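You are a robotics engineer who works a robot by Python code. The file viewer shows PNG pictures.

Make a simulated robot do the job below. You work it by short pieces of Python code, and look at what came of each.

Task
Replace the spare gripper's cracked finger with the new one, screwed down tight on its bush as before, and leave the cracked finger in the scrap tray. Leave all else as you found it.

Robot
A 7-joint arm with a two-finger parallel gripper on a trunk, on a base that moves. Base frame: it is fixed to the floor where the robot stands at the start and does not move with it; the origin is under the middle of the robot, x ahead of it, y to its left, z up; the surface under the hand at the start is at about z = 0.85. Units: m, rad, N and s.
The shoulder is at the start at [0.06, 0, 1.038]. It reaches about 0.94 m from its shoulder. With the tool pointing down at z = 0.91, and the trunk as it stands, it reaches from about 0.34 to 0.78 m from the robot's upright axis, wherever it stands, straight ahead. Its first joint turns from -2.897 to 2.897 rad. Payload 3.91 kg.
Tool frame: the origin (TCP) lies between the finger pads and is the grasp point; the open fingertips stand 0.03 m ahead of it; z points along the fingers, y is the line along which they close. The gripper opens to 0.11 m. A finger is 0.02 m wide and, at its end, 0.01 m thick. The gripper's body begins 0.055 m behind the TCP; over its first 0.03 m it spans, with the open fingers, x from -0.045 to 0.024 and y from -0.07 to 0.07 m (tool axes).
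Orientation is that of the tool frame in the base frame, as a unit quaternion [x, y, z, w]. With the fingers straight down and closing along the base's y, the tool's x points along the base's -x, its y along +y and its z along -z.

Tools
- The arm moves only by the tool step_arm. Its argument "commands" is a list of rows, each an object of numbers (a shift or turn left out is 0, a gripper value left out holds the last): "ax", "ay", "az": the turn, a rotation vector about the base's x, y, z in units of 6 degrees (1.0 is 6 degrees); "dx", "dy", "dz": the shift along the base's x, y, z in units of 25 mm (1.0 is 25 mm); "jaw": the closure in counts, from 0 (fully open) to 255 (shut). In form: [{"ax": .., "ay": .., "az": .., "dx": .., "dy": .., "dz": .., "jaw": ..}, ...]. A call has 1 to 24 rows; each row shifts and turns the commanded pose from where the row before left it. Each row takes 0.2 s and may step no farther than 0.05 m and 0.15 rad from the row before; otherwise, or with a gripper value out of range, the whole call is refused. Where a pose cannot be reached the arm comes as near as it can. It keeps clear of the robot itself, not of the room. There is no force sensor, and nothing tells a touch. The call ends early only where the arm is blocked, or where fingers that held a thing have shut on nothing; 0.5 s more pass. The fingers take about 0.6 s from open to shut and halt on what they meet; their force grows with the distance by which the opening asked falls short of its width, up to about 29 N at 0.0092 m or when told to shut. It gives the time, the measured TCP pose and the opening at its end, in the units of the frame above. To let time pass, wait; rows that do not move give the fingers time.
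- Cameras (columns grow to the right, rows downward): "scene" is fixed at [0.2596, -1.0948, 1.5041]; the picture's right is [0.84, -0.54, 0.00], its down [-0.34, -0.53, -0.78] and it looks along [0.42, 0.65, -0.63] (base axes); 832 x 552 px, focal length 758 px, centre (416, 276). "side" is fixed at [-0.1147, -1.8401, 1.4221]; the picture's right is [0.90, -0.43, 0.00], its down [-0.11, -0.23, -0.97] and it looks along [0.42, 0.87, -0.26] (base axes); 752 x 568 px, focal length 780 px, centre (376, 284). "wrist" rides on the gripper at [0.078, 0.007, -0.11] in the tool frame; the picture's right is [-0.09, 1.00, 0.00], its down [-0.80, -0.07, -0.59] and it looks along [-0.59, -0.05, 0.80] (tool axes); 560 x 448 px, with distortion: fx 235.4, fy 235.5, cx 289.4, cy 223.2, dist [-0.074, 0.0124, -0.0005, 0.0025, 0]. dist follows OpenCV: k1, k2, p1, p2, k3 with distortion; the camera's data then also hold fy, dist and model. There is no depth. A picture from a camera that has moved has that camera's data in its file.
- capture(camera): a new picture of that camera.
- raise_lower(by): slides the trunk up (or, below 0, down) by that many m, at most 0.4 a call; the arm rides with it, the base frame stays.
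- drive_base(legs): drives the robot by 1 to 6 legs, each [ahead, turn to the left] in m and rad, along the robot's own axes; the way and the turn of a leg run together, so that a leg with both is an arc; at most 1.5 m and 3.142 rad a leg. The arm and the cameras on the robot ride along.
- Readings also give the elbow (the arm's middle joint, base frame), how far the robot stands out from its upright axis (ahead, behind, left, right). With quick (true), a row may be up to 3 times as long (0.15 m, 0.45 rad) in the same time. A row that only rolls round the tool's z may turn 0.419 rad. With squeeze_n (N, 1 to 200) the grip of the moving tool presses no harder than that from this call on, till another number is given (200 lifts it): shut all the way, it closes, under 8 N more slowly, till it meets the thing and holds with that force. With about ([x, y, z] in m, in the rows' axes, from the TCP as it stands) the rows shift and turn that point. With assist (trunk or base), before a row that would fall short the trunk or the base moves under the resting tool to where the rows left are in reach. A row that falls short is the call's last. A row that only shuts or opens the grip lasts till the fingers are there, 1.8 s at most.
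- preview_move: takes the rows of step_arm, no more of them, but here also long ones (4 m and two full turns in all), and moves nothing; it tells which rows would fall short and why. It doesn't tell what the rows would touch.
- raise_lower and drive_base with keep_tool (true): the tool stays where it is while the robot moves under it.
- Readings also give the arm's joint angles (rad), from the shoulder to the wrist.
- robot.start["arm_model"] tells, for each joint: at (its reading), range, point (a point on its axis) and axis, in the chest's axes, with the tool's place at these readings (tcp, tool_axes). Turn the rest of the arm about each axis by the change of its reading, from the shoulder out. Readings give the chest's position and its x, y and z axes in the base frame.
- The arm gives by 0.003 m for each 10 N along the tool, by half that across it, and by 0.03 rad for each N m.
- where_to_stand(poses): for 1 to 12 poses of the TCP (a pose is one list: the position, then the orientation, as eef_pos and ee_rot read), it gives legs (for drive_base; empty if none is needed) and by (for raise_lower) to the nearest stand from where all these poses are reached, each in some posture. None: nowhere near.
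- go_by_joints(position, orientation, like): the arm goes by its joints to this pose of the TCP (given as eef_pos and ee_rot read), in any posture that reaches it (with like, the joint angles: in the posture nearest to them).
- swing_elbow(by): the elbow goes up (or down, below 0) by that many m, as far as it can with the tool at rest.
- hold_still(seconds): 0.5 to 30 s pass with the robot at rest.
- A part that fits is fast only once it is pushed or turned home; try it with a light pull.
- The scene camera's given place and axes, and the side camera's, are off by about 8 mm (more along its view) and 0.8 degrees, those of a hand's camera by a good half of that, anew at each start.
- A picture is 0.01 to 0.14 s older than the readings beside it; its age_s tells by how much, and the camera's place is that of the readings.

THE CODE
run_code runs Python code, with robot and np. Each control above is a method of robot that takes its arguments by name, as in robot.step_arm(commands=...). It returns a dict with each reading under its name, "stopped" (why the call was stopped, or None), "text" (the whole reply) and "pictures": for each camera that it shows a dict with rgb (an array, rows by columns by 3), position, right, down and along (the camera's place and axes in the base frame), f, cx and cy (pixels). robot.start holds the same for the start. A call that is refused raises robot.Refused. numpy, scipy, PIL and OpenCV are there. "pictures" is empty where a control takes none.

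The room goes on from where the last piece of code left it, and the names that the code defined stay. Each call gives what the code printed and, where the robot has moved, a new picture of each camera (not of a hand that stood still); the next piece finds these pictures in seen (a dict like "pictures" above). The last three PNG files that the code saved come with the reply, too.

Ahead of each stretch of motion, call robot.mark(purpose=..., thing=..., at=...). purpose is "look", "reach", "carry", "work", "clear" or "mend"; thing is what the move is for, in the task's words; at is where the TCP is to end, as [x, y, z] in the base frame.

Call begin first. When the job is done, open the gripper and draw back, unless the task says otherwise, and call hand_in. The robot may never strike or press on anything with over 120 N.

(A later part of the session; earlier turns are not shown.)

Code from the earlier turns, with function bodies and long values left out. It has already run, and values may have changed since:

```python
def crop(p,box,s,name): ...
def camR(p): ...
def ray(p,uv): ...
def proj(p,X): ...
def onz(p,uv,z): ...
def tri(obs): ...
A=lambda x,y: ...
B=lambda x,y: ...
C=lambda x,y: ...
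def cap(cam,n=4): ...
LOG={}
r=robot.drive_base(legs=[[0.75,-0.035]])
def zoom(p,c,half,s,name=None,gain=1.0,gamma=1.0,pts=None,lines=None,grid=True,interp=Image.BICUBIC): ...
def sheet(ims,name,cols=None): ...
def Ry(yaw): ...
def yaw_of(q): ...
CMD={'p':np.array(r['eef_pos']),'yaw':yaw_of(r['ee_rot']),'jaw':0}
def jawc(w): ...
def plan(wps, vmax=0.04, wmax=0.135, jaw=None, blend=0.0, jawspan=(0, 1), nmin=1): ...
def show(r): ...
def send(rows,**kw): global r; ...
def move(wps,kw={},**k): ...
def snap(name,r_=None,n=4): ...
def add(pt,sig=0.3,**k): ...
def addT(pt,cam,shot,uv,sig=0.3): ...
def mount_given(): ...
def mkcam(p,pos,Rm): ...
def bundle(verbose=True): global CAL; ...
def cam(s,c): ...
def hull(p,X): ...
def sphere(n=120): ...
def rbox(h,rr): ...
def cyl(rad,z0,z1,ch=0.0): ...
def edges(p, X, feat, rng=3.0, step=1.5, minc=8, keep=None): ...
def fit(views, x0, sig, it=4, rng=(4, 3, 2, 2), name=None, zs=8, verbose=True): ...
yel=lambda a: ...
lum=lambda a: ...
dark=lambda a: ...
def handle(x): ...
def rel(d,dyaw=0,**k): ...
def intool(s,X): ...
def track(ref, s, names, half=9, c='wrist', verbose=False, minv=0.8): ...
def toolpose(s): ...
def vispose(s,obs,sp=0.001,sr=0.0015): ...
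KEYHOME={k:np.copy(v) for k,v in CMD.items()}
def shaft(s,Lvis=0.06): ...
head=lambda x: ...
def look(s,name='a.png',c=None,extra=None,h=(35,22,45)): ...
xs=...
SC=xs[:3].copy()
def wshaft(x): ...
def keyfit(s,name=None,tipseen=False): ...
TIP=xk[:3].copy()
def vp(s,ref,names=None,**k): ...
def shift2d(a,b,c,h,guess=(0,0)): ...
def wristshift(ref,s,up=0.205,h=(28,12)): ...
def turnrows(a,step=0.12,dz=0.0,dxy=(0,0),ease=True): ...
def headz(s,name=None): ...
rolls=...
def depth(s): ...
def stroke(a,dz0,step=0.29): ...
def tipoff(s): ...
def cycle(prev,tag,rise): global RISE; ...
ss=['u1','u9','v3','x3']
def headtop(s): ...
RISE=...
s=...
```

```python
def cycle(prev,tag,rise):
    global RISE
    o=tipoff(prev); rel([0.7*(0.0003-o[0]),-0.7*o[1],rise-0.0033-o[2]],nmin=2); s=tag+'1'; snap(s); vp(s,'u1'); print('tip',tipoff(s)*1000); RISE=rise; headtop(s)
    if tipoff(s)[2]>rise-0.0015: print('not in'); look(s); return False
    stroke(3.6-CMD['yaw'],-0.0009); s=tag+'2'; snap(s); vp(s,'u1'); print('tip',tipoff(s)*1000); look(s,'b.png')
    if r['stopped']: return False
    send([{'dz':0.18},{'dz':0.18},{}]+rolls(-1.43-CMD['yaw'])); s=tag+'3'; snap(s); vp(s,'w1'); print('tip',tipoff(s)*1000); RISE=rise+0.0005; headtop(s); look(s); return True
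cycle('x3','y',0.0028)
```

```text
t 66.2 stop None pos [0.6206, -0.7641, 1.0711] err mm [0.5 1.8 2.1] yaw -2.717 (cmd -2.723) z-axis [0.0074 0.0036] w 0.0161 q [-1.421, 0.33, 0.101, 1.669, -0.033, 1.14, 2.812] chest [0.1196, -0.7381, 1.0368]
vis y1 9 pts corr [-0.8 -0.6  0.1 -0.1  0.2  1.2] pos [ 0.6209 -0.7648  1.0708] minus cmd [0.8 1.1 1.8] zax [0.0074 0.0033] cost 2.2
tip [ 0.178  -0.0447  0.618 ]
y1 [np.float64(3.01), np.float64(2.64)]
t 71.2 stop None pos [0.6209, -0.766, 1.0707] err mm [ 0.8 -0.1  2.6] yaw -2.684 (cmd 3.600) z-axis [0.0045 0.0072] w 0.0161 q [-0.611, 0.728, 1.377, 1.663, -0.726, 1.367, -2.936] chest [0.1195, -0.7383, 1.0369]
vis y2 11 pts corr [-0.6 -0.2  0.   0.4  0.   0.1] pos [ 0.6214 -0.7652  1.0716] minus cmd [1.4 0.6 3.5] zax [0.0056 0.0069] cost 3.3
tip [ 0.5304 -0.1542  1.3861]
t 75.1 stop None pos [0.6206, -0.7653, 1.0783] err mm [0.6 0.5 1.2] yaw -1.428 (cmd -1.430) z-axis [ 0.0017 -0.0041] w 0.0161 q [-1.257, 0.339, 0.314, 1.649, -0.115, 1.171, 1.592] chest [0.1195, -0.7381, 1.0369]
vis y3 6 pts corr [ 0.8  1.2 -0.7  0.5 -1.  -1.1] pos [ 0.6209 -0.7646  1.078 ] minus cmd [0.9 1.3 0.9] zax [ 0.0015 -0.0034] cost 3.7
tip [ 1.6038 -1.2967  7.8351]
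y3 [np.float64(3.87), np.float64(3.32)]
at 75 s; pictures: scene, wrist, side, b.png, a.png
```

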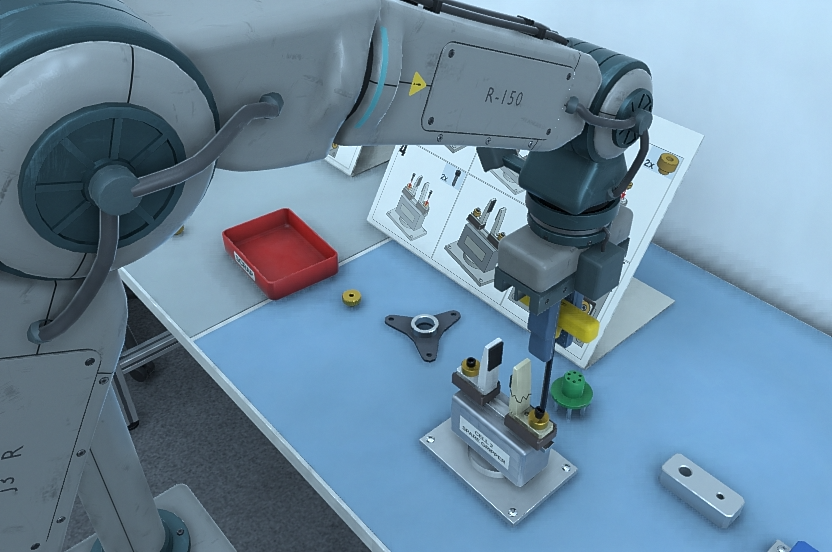

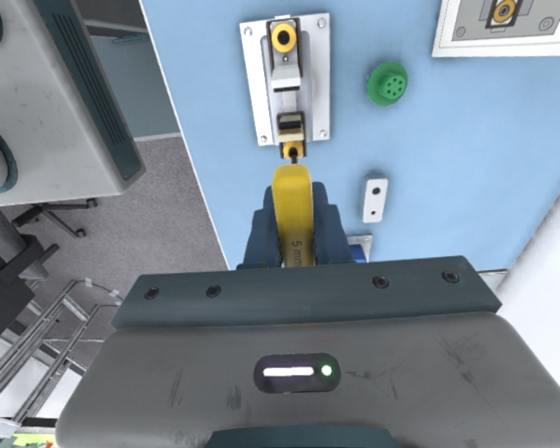

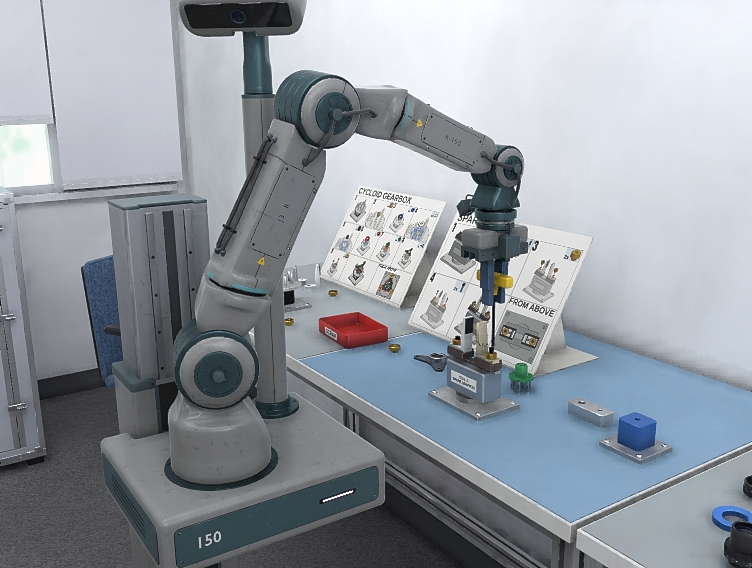

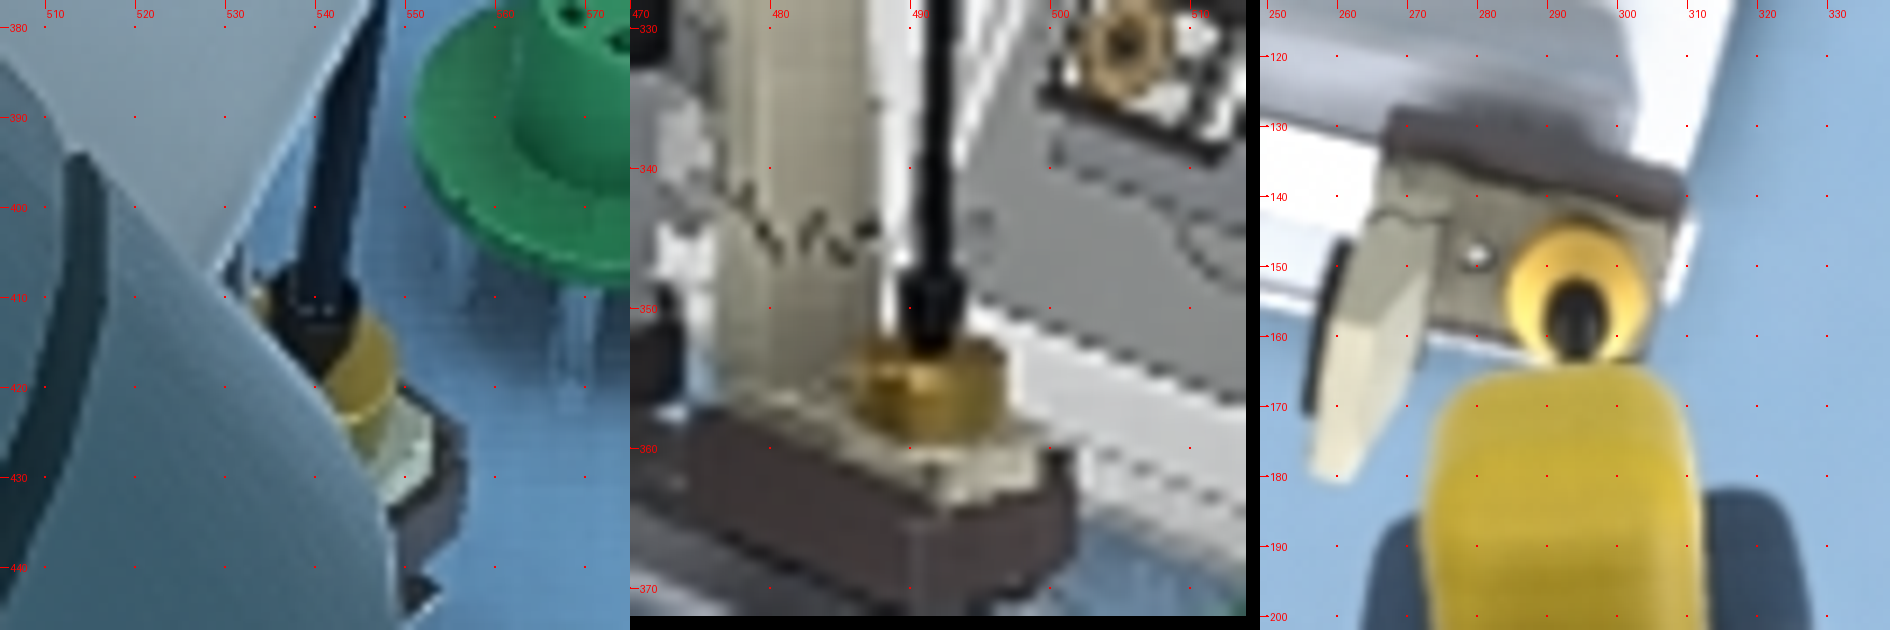

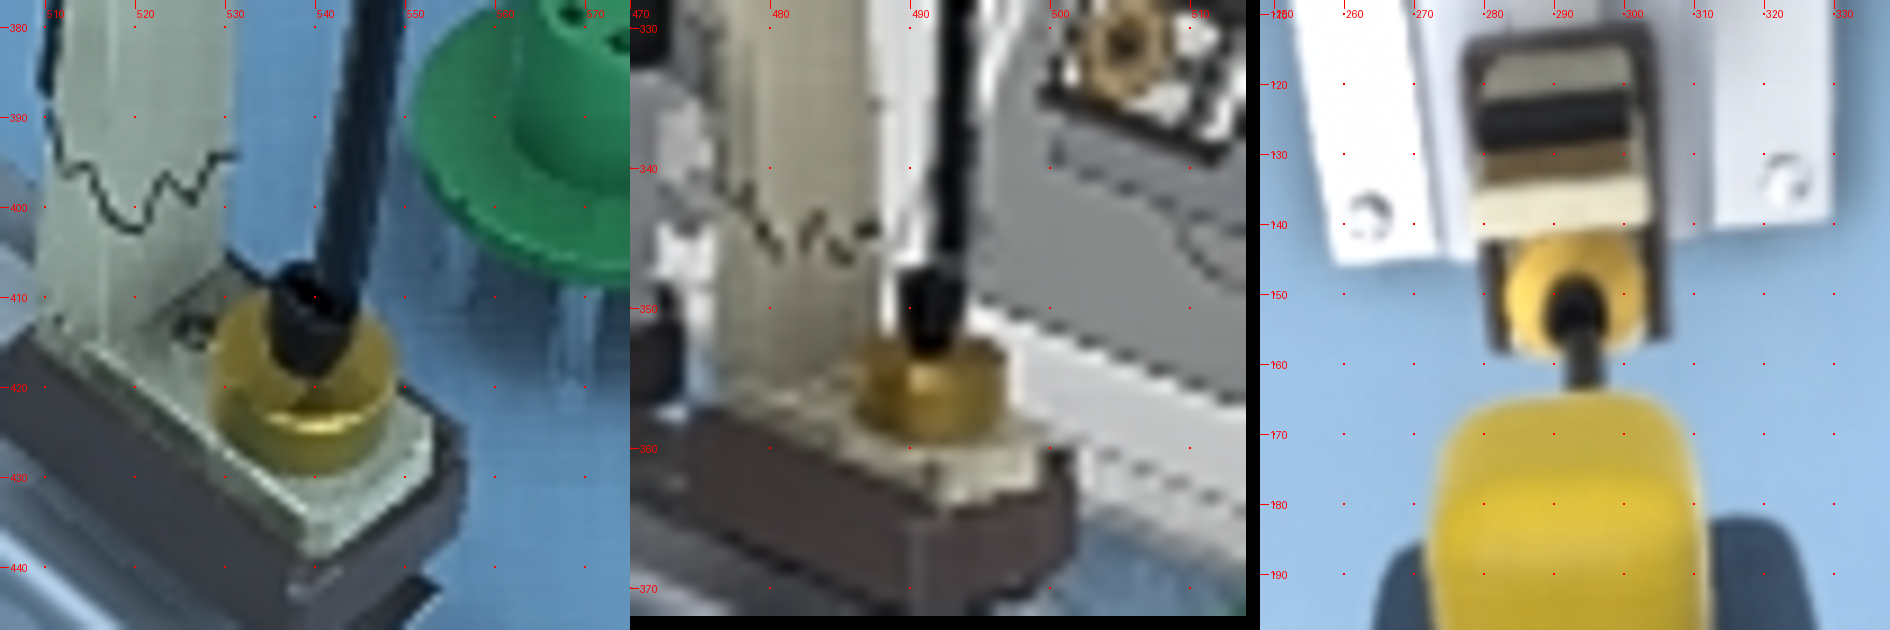

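```python
send(rolls(-2.723-CMD['yaw'])); snap('y4'); vp('y4','u1'); headtop('y4'); print(tipoff('y4'))
cycle('y4','z',0.0037)
```

```text
t 76.5 stop None pos [0.6209, -0.7663, 1.0776] err mm [ 0.9 -0.5  0.5] yaw -2.722 (cmd -2.723) z-axis [0. 0.] w 0.0161 q [-1.421, 0.328, 0.103, 1.648, -0.037, 1.166, 2.822] chest [0.1196, -0.7381, 1.0369]
vis y4 10 pts corr [ 0.6  0.6  0.7  0.5 -0.5  0.5] pos [ 0.6221 -0.7648  1.0782] minus cmd [2.1 1.1 1.1] zax [ 0.0009 -0.0001] cost 4.0
y4 [np.float64(4.03), np.float64(3.3)]
[ 0.0008 -0.0004  0.008 ]
t 77.2 stop None pos [0.6204, -0.7651, 1.0713] err mm [0.7 0.5 1.8] yaw -2.721 (cmd -2.723) z-axis [ 0.0082 -0.0003] w 0.0161 q [-1.419, 0.33, 0.103, 1.665, -0.037, 1.141, 2.819] chest [0.1194, -0.7381, 1.037]
vis z1 10 pts corr [ 0.   0.2 -0.1  1.3  0.2  0.1] pos [ 0.6209 -0.7646  1.0717] minus cmd [1.3 0.9 2.2] zax [0.0074 0.0008] cost 1.6
tip [ 0.2628 -0.1665  1.5054]
z1 [np.float64(3.93), np.float64(3.3)]
t 82.2 stop None pos [0.6194, -0.7647, 1.0724] err mm [-0.3  0.9  3.8] yaw -2.686 (cmd 3.600) z-axis [ 0.0053 -0.0049] w 0.0161 q [-0.616, 0.723, 1.377, 1.667, -0.731, 1.368, -2.927] chest [0.1197, -0.7382, 1.0374]
vis z2 10 pts corr [0.1 0.1 0.3 1.9 0.1 0.1] pos [ 0.621  -0.7639  1.0718] minus cmd [1.3 1.6 3.2] zax [ 0.0057 -0.0034] cost 3.7
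tip [0.1614 0.037  1.651 ]
t 86.2 stop None pos [0.6206, -0.7665, 1.0763] err mm [ 1.  -1.  -1.3] yaw -1.434 (cmd -1.430) z-axis [ 0.0002 -0.0028] w 0.0161 q [-1.255, 0.337, 0.316, 1.655, -0.113, 1.168, 1.595] chest [0.1198, -0.7382, 1.0374]
vis z3 6 pts corr [ 0.5  0.7  0.2  0.5 -0.5 -0.2] pos [ 0.6201 -0.7646  1.0775] minus cmd [ 0.5  0.9 -0.1] zax [ 0.0011 -0.002 ] cost 2.7
tip [ 0.7298 -1.2236  7.3602]
z3 [np.float64(5.62), np.float64(2.95)]
at 86 s; pictures: scene, wrist, side, b.png, a.png
```

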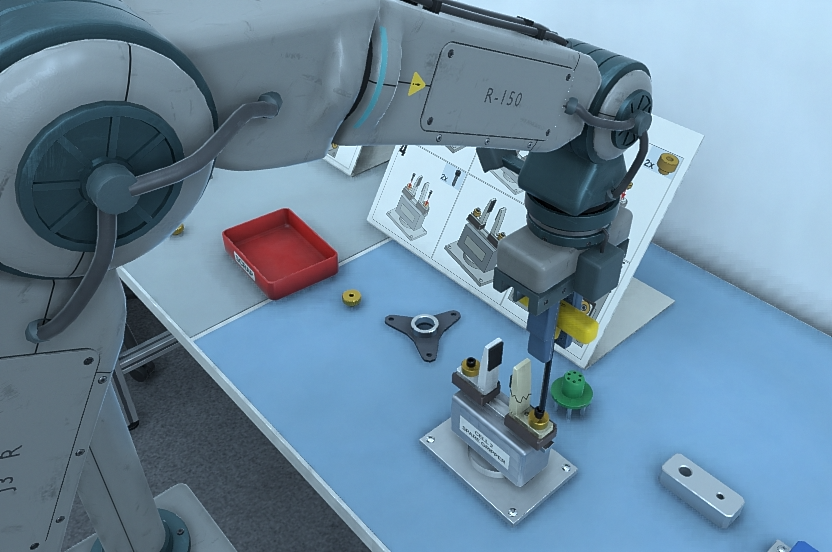

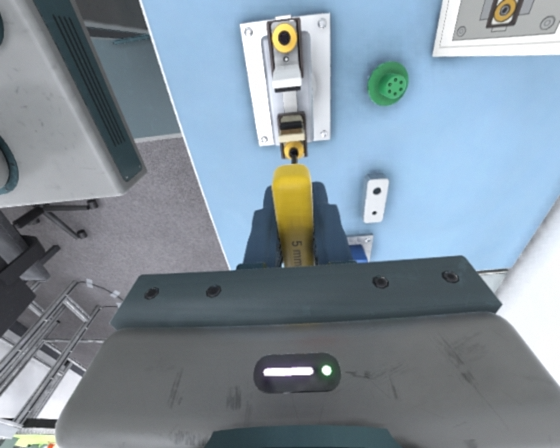

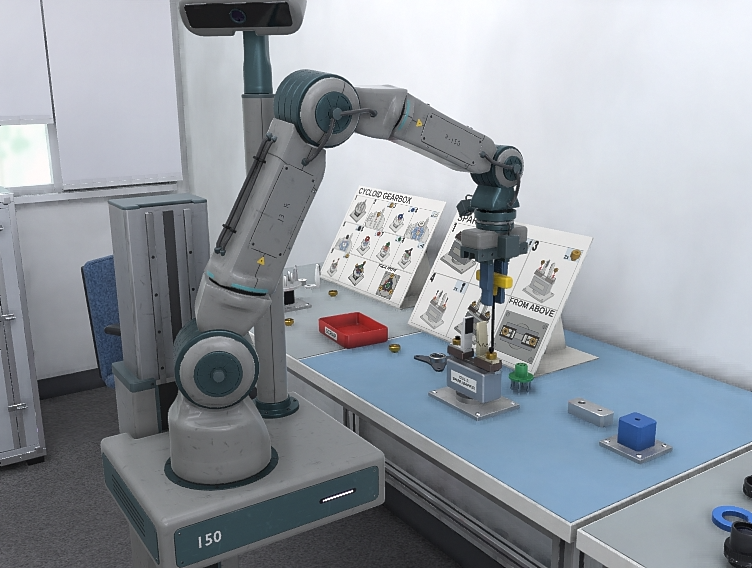

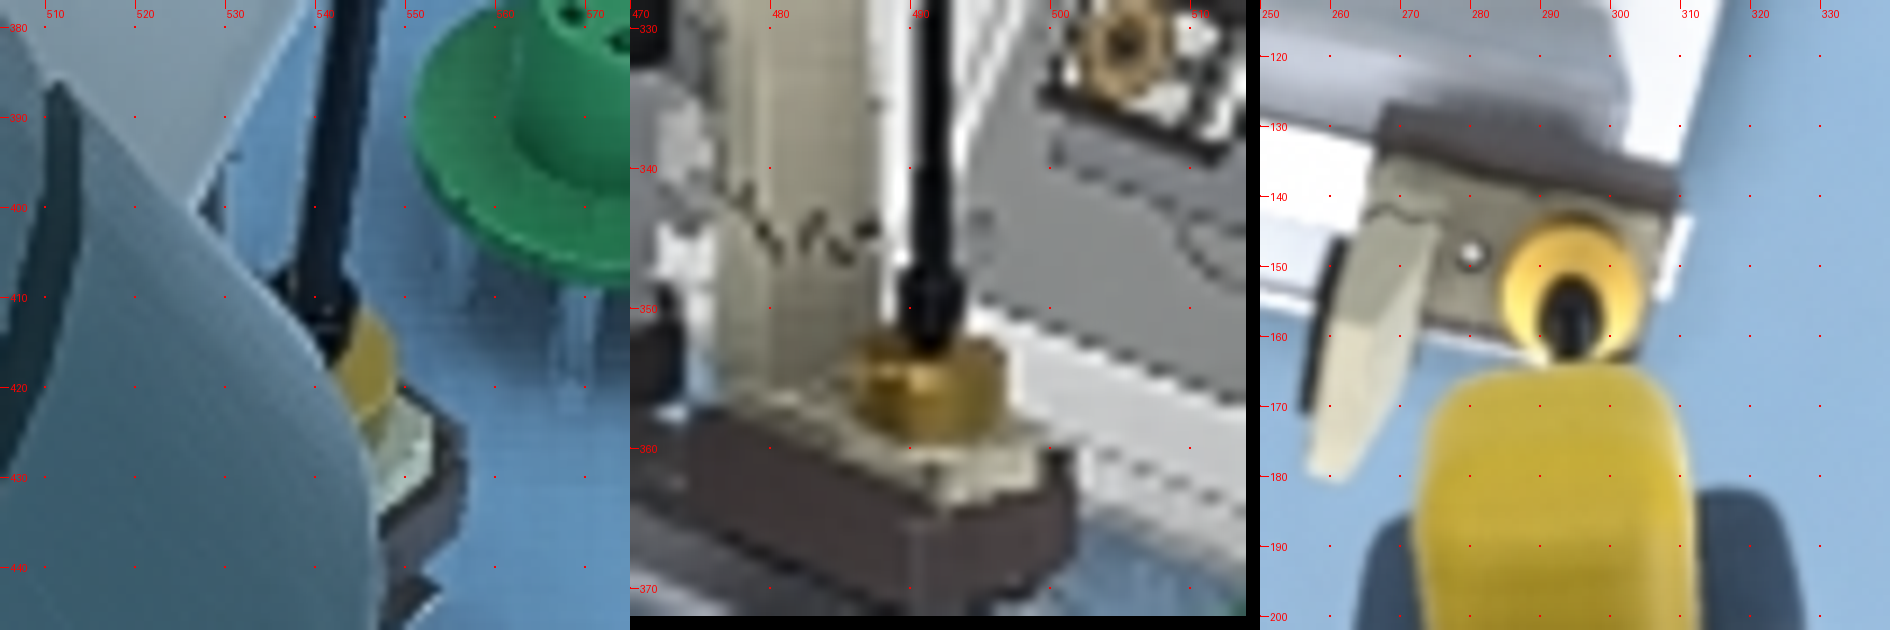

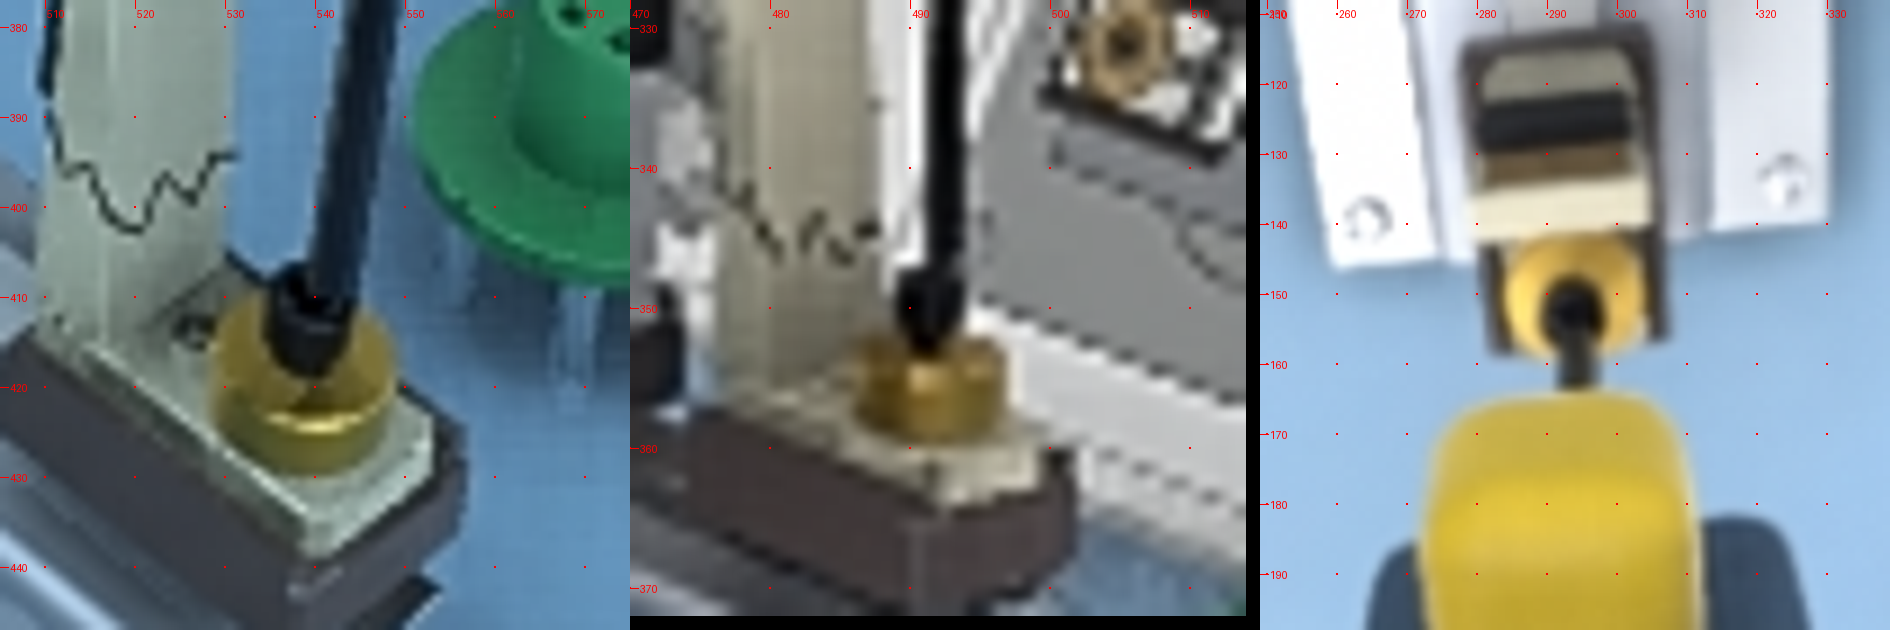

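```python
ss=['x3','y3','z2','z3']
sheet([zoom(LOG[s]['scene'],(540,413),11,20,gain=1.5,gamma=.7) for s in ss]+[zoom(LOG[s]['side'],(491.5,350),8,27,gain=1.2,gamma=.8) for s in ss],'a.png',4)
for s in ['y2','y3','z2','z3']: print(s); print(np.round(lum(LOG[s]['side']['rgbf'])[345:354,487:496]).astype(int))
for s in ['v3','x3','y3','z3']: print(shift2d(LOG['u1']['wrist'],LOG[s]['wrist'],(296,248),(8,10)))
```

```text
y2
[[150 176 207 104  17  24 125 135 132]
 [106 186 250 114  19  34 150 133 121]
 [ 99 172  99  47  15  22  72 127 143]
 [ 97 208  44  17  33  29  25 119 138]
 [ 97 231  50   5  22  18  32 164 103]
 [ 99 236  53   7  25  16  52 228 231]
 [ 86 176  55  14  22  19  86 199 234]
 [ 71  80  63  13   4  14  78  81  83]
 [ 71  74  72  43  37  57  78  73  73]]
y3
[[158 171 179 235 102  13  24 107 136]
 [117 180 233 232 107  63  60 122 123]
 [110 170  94  52  22  50  62 129 143]
 [105 209  44  11  22  21  26 121 137]
 [103 229  49   4  23  21  31 161 101]
 [106 235  52   4  22  15  52 226 230]
 [ 93 177  57  10  24  20  86 199 233]
 [ 76  84  68   7   1  13  79  80  82]
 [ 80  81  81  43  36  56  78  71  71]]
z2
[[151 179 212  44  15  31 139 134 132]
 [106 190 255  60  17  36 149 132 121]
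 [ 98 177  91   9  22  25  80 125 143]
 [ 95 188  40  19  37  29  32 136 138]
 [ 97 216  46   7  26  17  32 164 102]
 [ 98 193  41  10  28  13  52 228 230]
 [ 81  87  34  15  26  19  95 229 229]
 [ 62  67  57  16   1  25  95  99  98]
 [ 61  65  61  45  38  64  94  95  99]]
z3
[[157 175 187 232  50   9  35 145 132]
 [114 190 245 220  54  21  82 137 121]
 [108 180  84  47  23  34  74 129 141]
 [105 161  34  20  28  23  31 138 138]
 [106  99  13   3  25  17  33 165 101]
 [108  98  15   7  26  11  52 228 229]
 [ 91  88  38   8  23  19  96 226 226]
 [ 66  70  65   8   5  56  99 104 104]
 [ 65  70  68  49  39  68  97 100 107]]
[ 0.0492 -0.2188]
[ 0.0209 -0.2822]
[-0.1515 -0.546 ]
[-0.1793 -0.6424]
at 86 s; pictures: a.png
```

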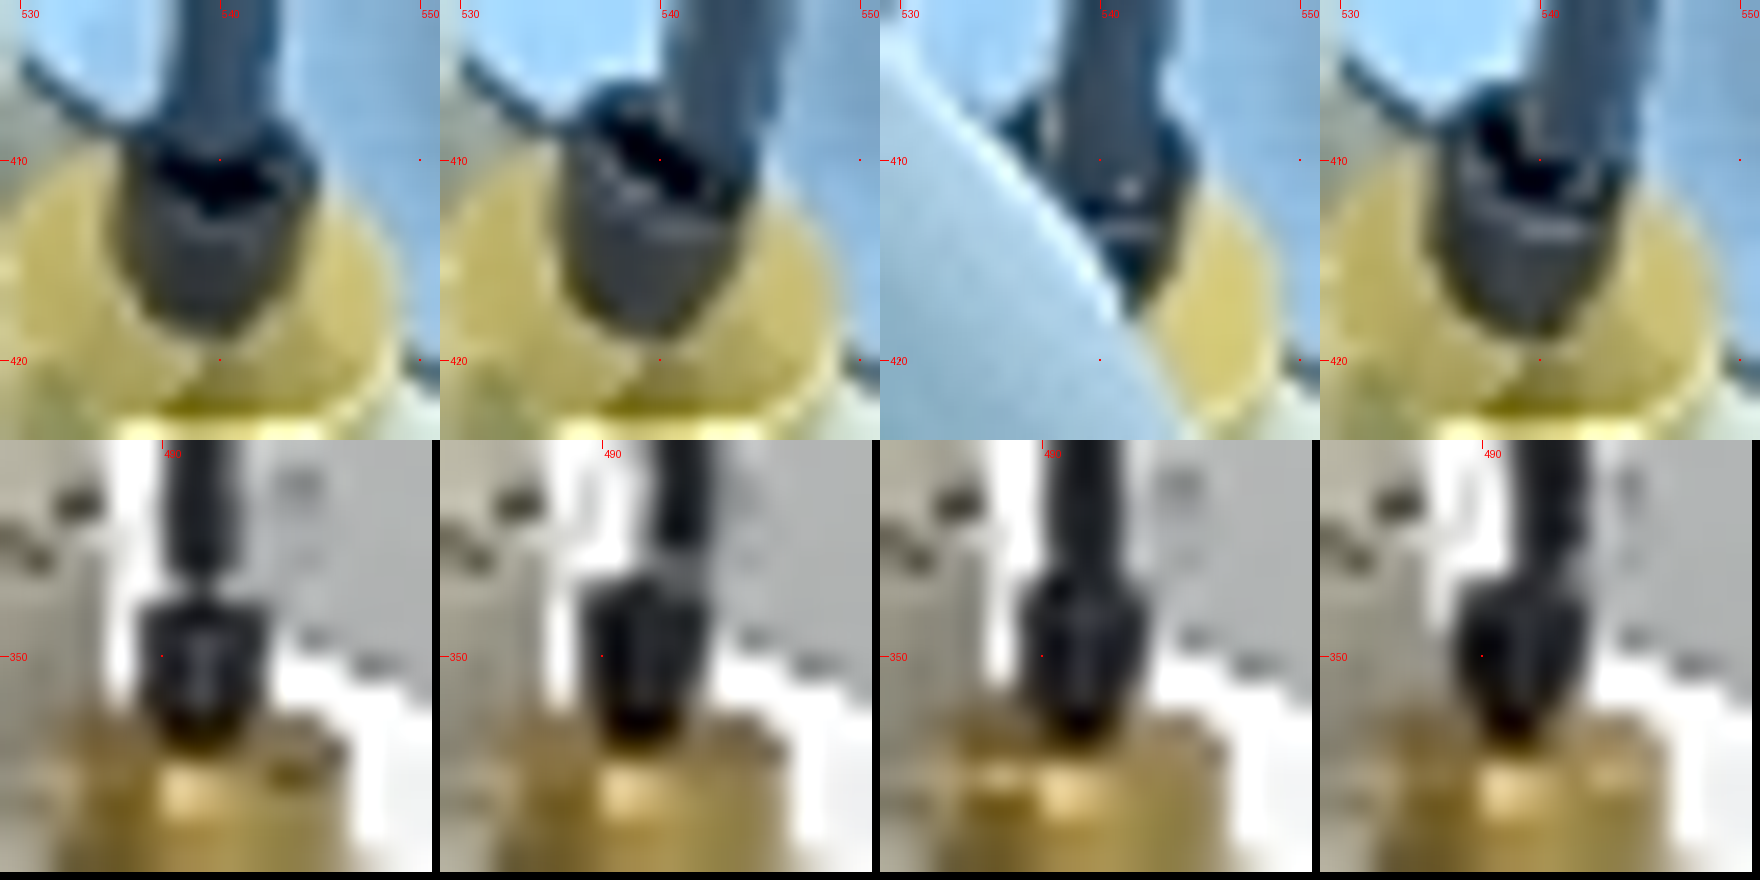

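```python
X=CAL['X']; KH=X['khole'].copy(); kc=np.mean([X[n] for n in('k1','k2','k3','k4','kb1','kb2','kb3','kb4')],0); KH[:2]=(KH[:2]+kc[:2])/2; print(KH,KEYHOME)
yaw=-1.424; tgt=KH+[0,0,0.007]-Ry(yaw).apply(TIP)-np.array([0.0013,0.0,0.001]); print(tgt)
robot.mark(purpose='carry',thing='T-handle key',at=[0.744,-0.992,0.965])
move([(0.632,-0.79,1.085,yaw),(tgt[0]-0.003,tgt[1]+0.005,1.045,yaw),(*tgt,yaw)],blend=0.03,vmax=0.035); s='kr1'; snap(s); vp(s,'k5',['k1','k4','holeS','kb1','kb4','k2'])
print((tipoff(s)+SC-KH)*1000); look(s,c=KH)
```

```text
[ 0.7439 -0.9932  0.9   ] {'p': array([ 0.7428, -0.9923,  0.9633]), 'yaw': array(-1.424), 'jaw': array(255)}
[ 0.7421 -0.9916  1.0125]
t 88.5 stop None pos [0.7428, -0.9913, 1.0123] err mm [ 0.7  0.3 -0.2] yaw -1.424 (cmd -1.424) z-axis [ 0.003  -0.0026] w 0.0161 q [-1.023, 0.806, 0.218, 1.047, -0.164, 1.3, 1.204] chest [0.1197, -0.7382, 1.0374]
vis kr1 5 pts corr [ 1.1  0.5 -0.3  0.4 -0.3  0.6] pos [ 0.744  -0.9911  1.0125] minus cmd [1.9 0.4 0. ] zax [ 0.0022 -0.0012] cost 2.0
[0.8486 0.2964 6.0132]
at 88 s; pictures: scene, wrist, side, a.png
```

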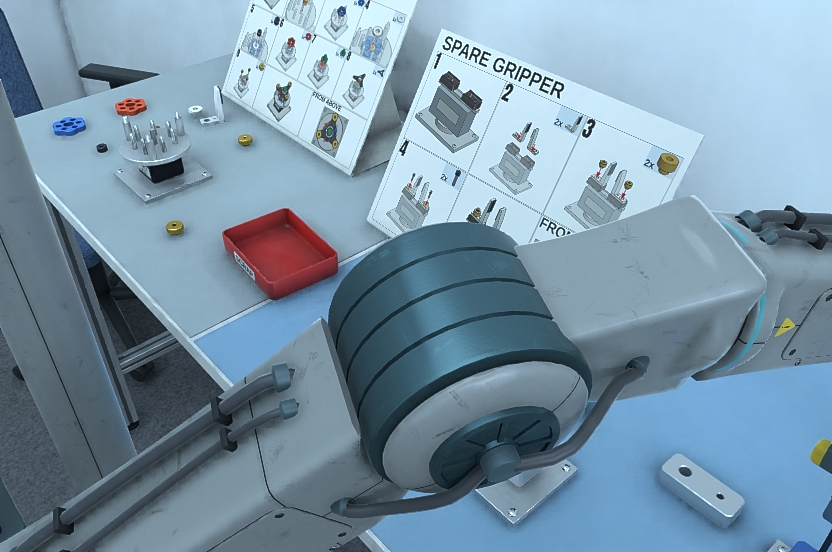

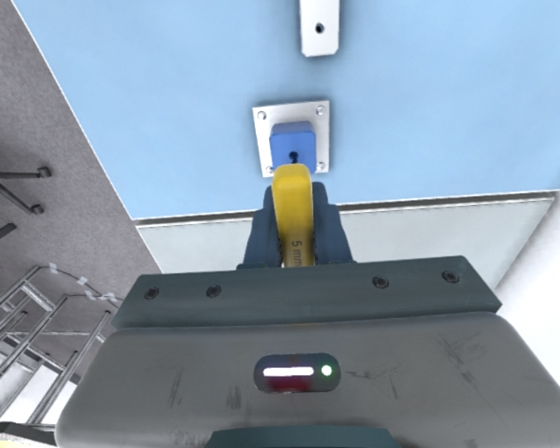

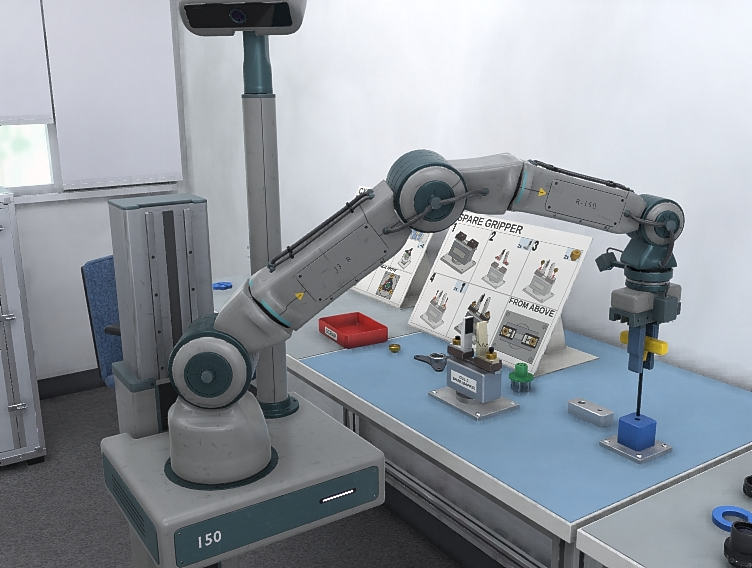

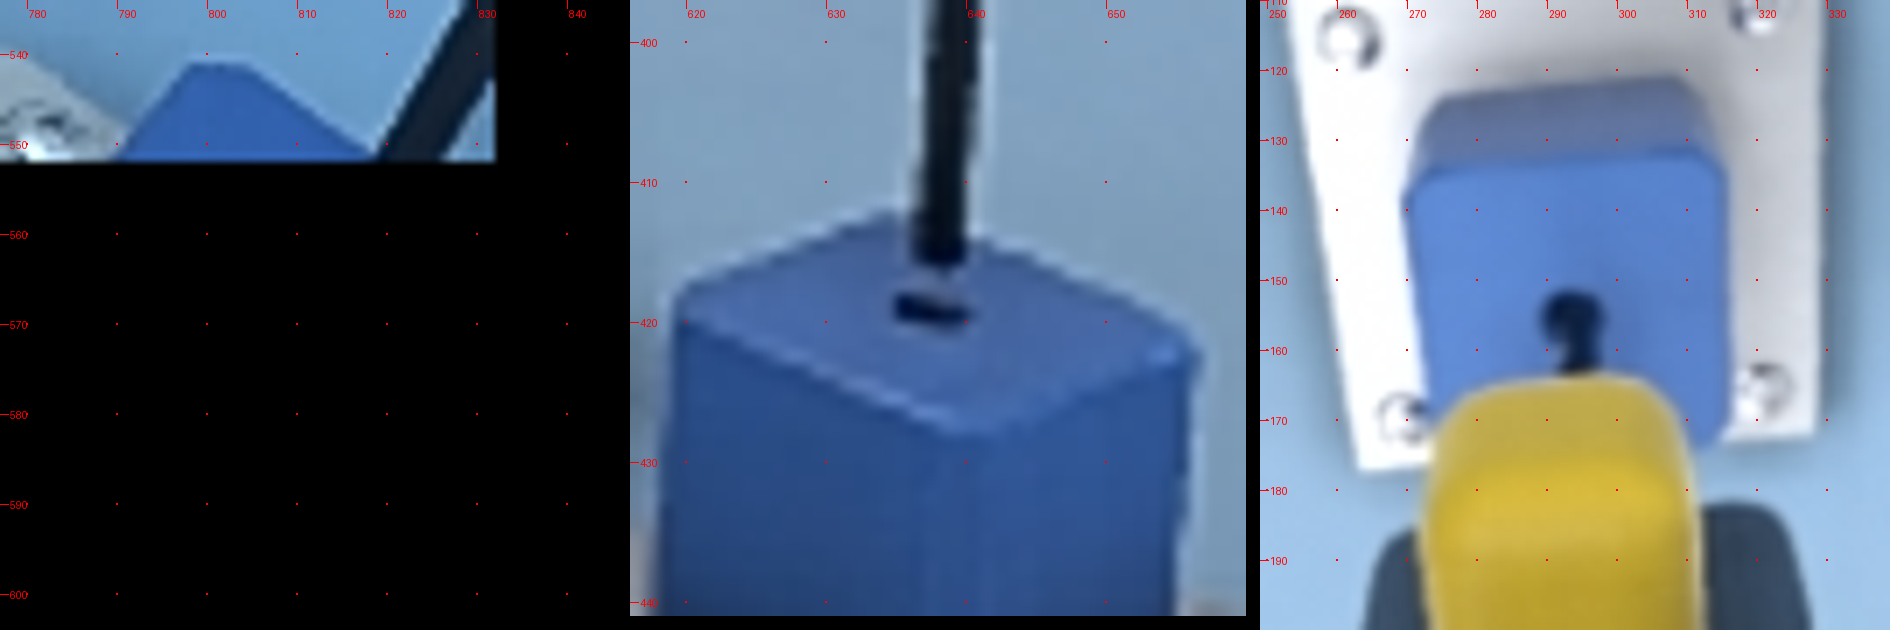

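```python
rel([-0.0006,-0.0002,-0.011],nmin=2); s='kr2'; snap(s,n=2); vp(s,'k5',['k1','k4','holeS','kb1','kb4','k2']); o=(tipoff(s)+SC-KH); print(o*1000)
if o[2]<-0.003:
    rel([0,0,0.9652-toolpose(s)[0][2]],vmax=0.012); s='kr3'; snap(s); vp(s,'k2',['k1','k4','holeS','kb1','kb4'])
```

```text
t 89.2 stop None pos [0.7416, -0.9922, 1.0005] err mm [ 0.1 -0.4 -1. ] yaw -1.422 (cmd -1.424) z-axis [ 0.0017 -0.0041] w 0.0161 q [-1.025, 0.808, 0.215, 1.079, -0.166, 1.267, 1.21] chest [0.1199, -0.7383, 1.0374]
vis kr2 4 pts corr [ 1.1  0.3  0.2  0.2 -0.1  0.3] pos [ 0.7433 -0.9907  1.0008] minus cmd [ 1.8  1.  -0.6] zax [ 0.0014 -0.0038] cost 1.7
[ 0.0818  0.4014 -5.6329]
t 90.3 stop None pos [0.7422, -0.9915, 0.9652] err mm [ 0.7  0.3 -0.6] yaw -1.422 (cmd -1.424) z-axis [ 0.0048 -0.0067] w 0.0161 q [-1.025, 0.836, 0.208, 1.131, -0.171, 1.185, 1.215] chest [0.1198, -0.7384, 1.0374]
vis kr3 3 pts corr [ 0.4  0.6 -0.2  0.2  0.2 -0.5] pos [ 0.7431 -0.9908  0.9647] minus cmd [ 1.6  0.9 -1.1] zax [ 0.0041 -0.0061] cost 1.2
at 90 s; pictures: scene, wrist, side
```

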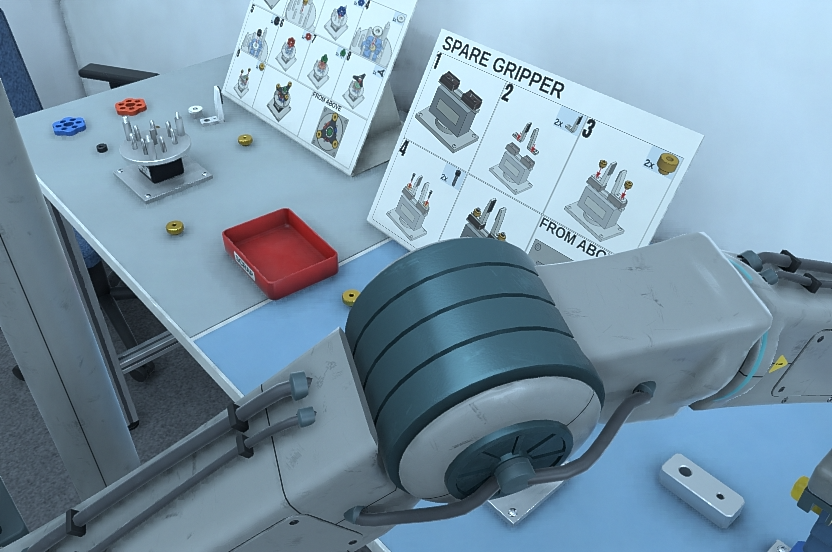

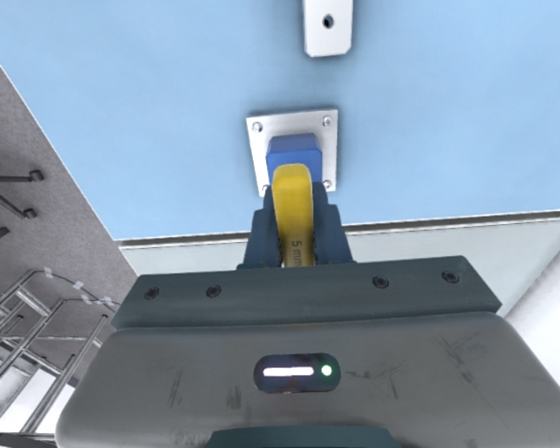

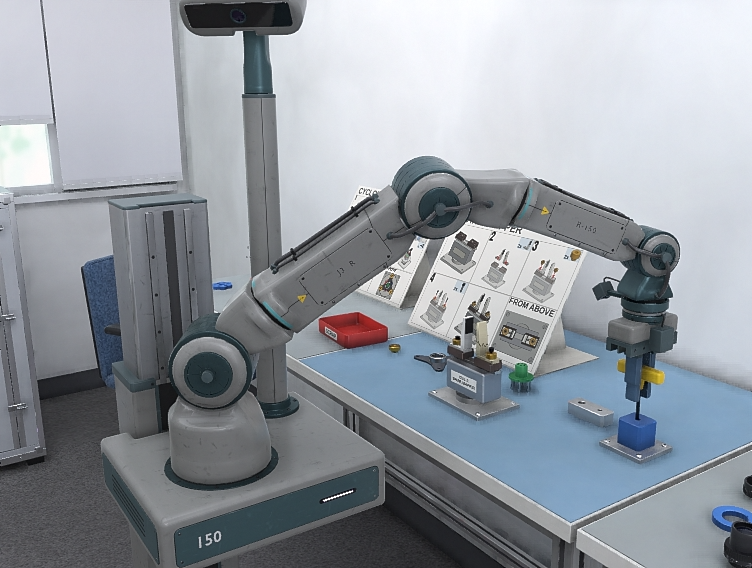

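```python
YG=1.7140; UU=np.array([np.cos(YG-np.pi/2),np.sin(YG-np.pi/2),0]); VV=np.array([-UU[1],UU[0],0])
robot.mark(purpose='clear',thing='T-handle key',at=[0.743,-0.991,1.04])
send([{'jaw':jawc(0.04)}]); rel([0,0,0.068],vmax=0.03); snap('kr4',n=2)
robot.mark(purpose='reach',thing='bush with its screw',at=[0.620,-0.765,0.981])
p=CMD['p'].copy()
move([(p[0]-0.005,p[1]+0.01,1.052,-1.25),(0.619,-0.7663,1.052,YG),(0.619,-0.7663,1.004,YG)],blend=0.015,wmax=0.147,vmax=0.03); s='b1'; snap(s); vp(s,'w1'); look(s)
zoom(cam(s,'wrist'),(290,150),130,5,pts=proj(cam(s,'wrist'),np.array(list(CAL['X'].values()))),name='b.png')
```

```text
t 91.2 stop None pos [0.7421, -0.9897, 0.9644] err mm [ 0.6  2.1 -1.4] yaw -1.421 (cmd -1.424) z-axis [-0.0041 -0.0017] w 0.0403 q [-1.023, 0.84, 0.209, 1.126, -0.169, 1.196, 1.213] chest [0.1198, -0.7382, 1.0374]
t 92.6 stop None pos [0.7419, -0.9916, 1.0346] err mm [0.4 0.2 0.8] yaw -1.421 (cmd -1.424) z-axis [-0.0041 -0.0017] w 0.0403 q [-1.03, 0.794, 0.211, 1.007, -0.155, 1.358, 1.199] chest [0.1199, -0.7383, 1.0374]
t 97.7 stop None pos [0.6214, -0.7651, 1.0029] err mm [ 2.4  1.2 -1.1] yaw 1.712 (cmd 1.714) z-axis [ 0.0004 -0.0056] w 0.0403 q [-0.803, 0.581, 0.962, 1.761, -0.539, 1.087, -1.197] chest [0.1198, -0.7383, 1.0373]
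vis b1 2 pts corr [-0.1  1.1  0.4  0.3 -0.2  1.1] pos [ 0.622  -0.7651  1.0041] minus cmd [3.  1.2 0.1] zax [-0.0005 -0.006 ] cost 2.0
at 98 s; pictures: scene, wrist, side, a.png, b.png
```

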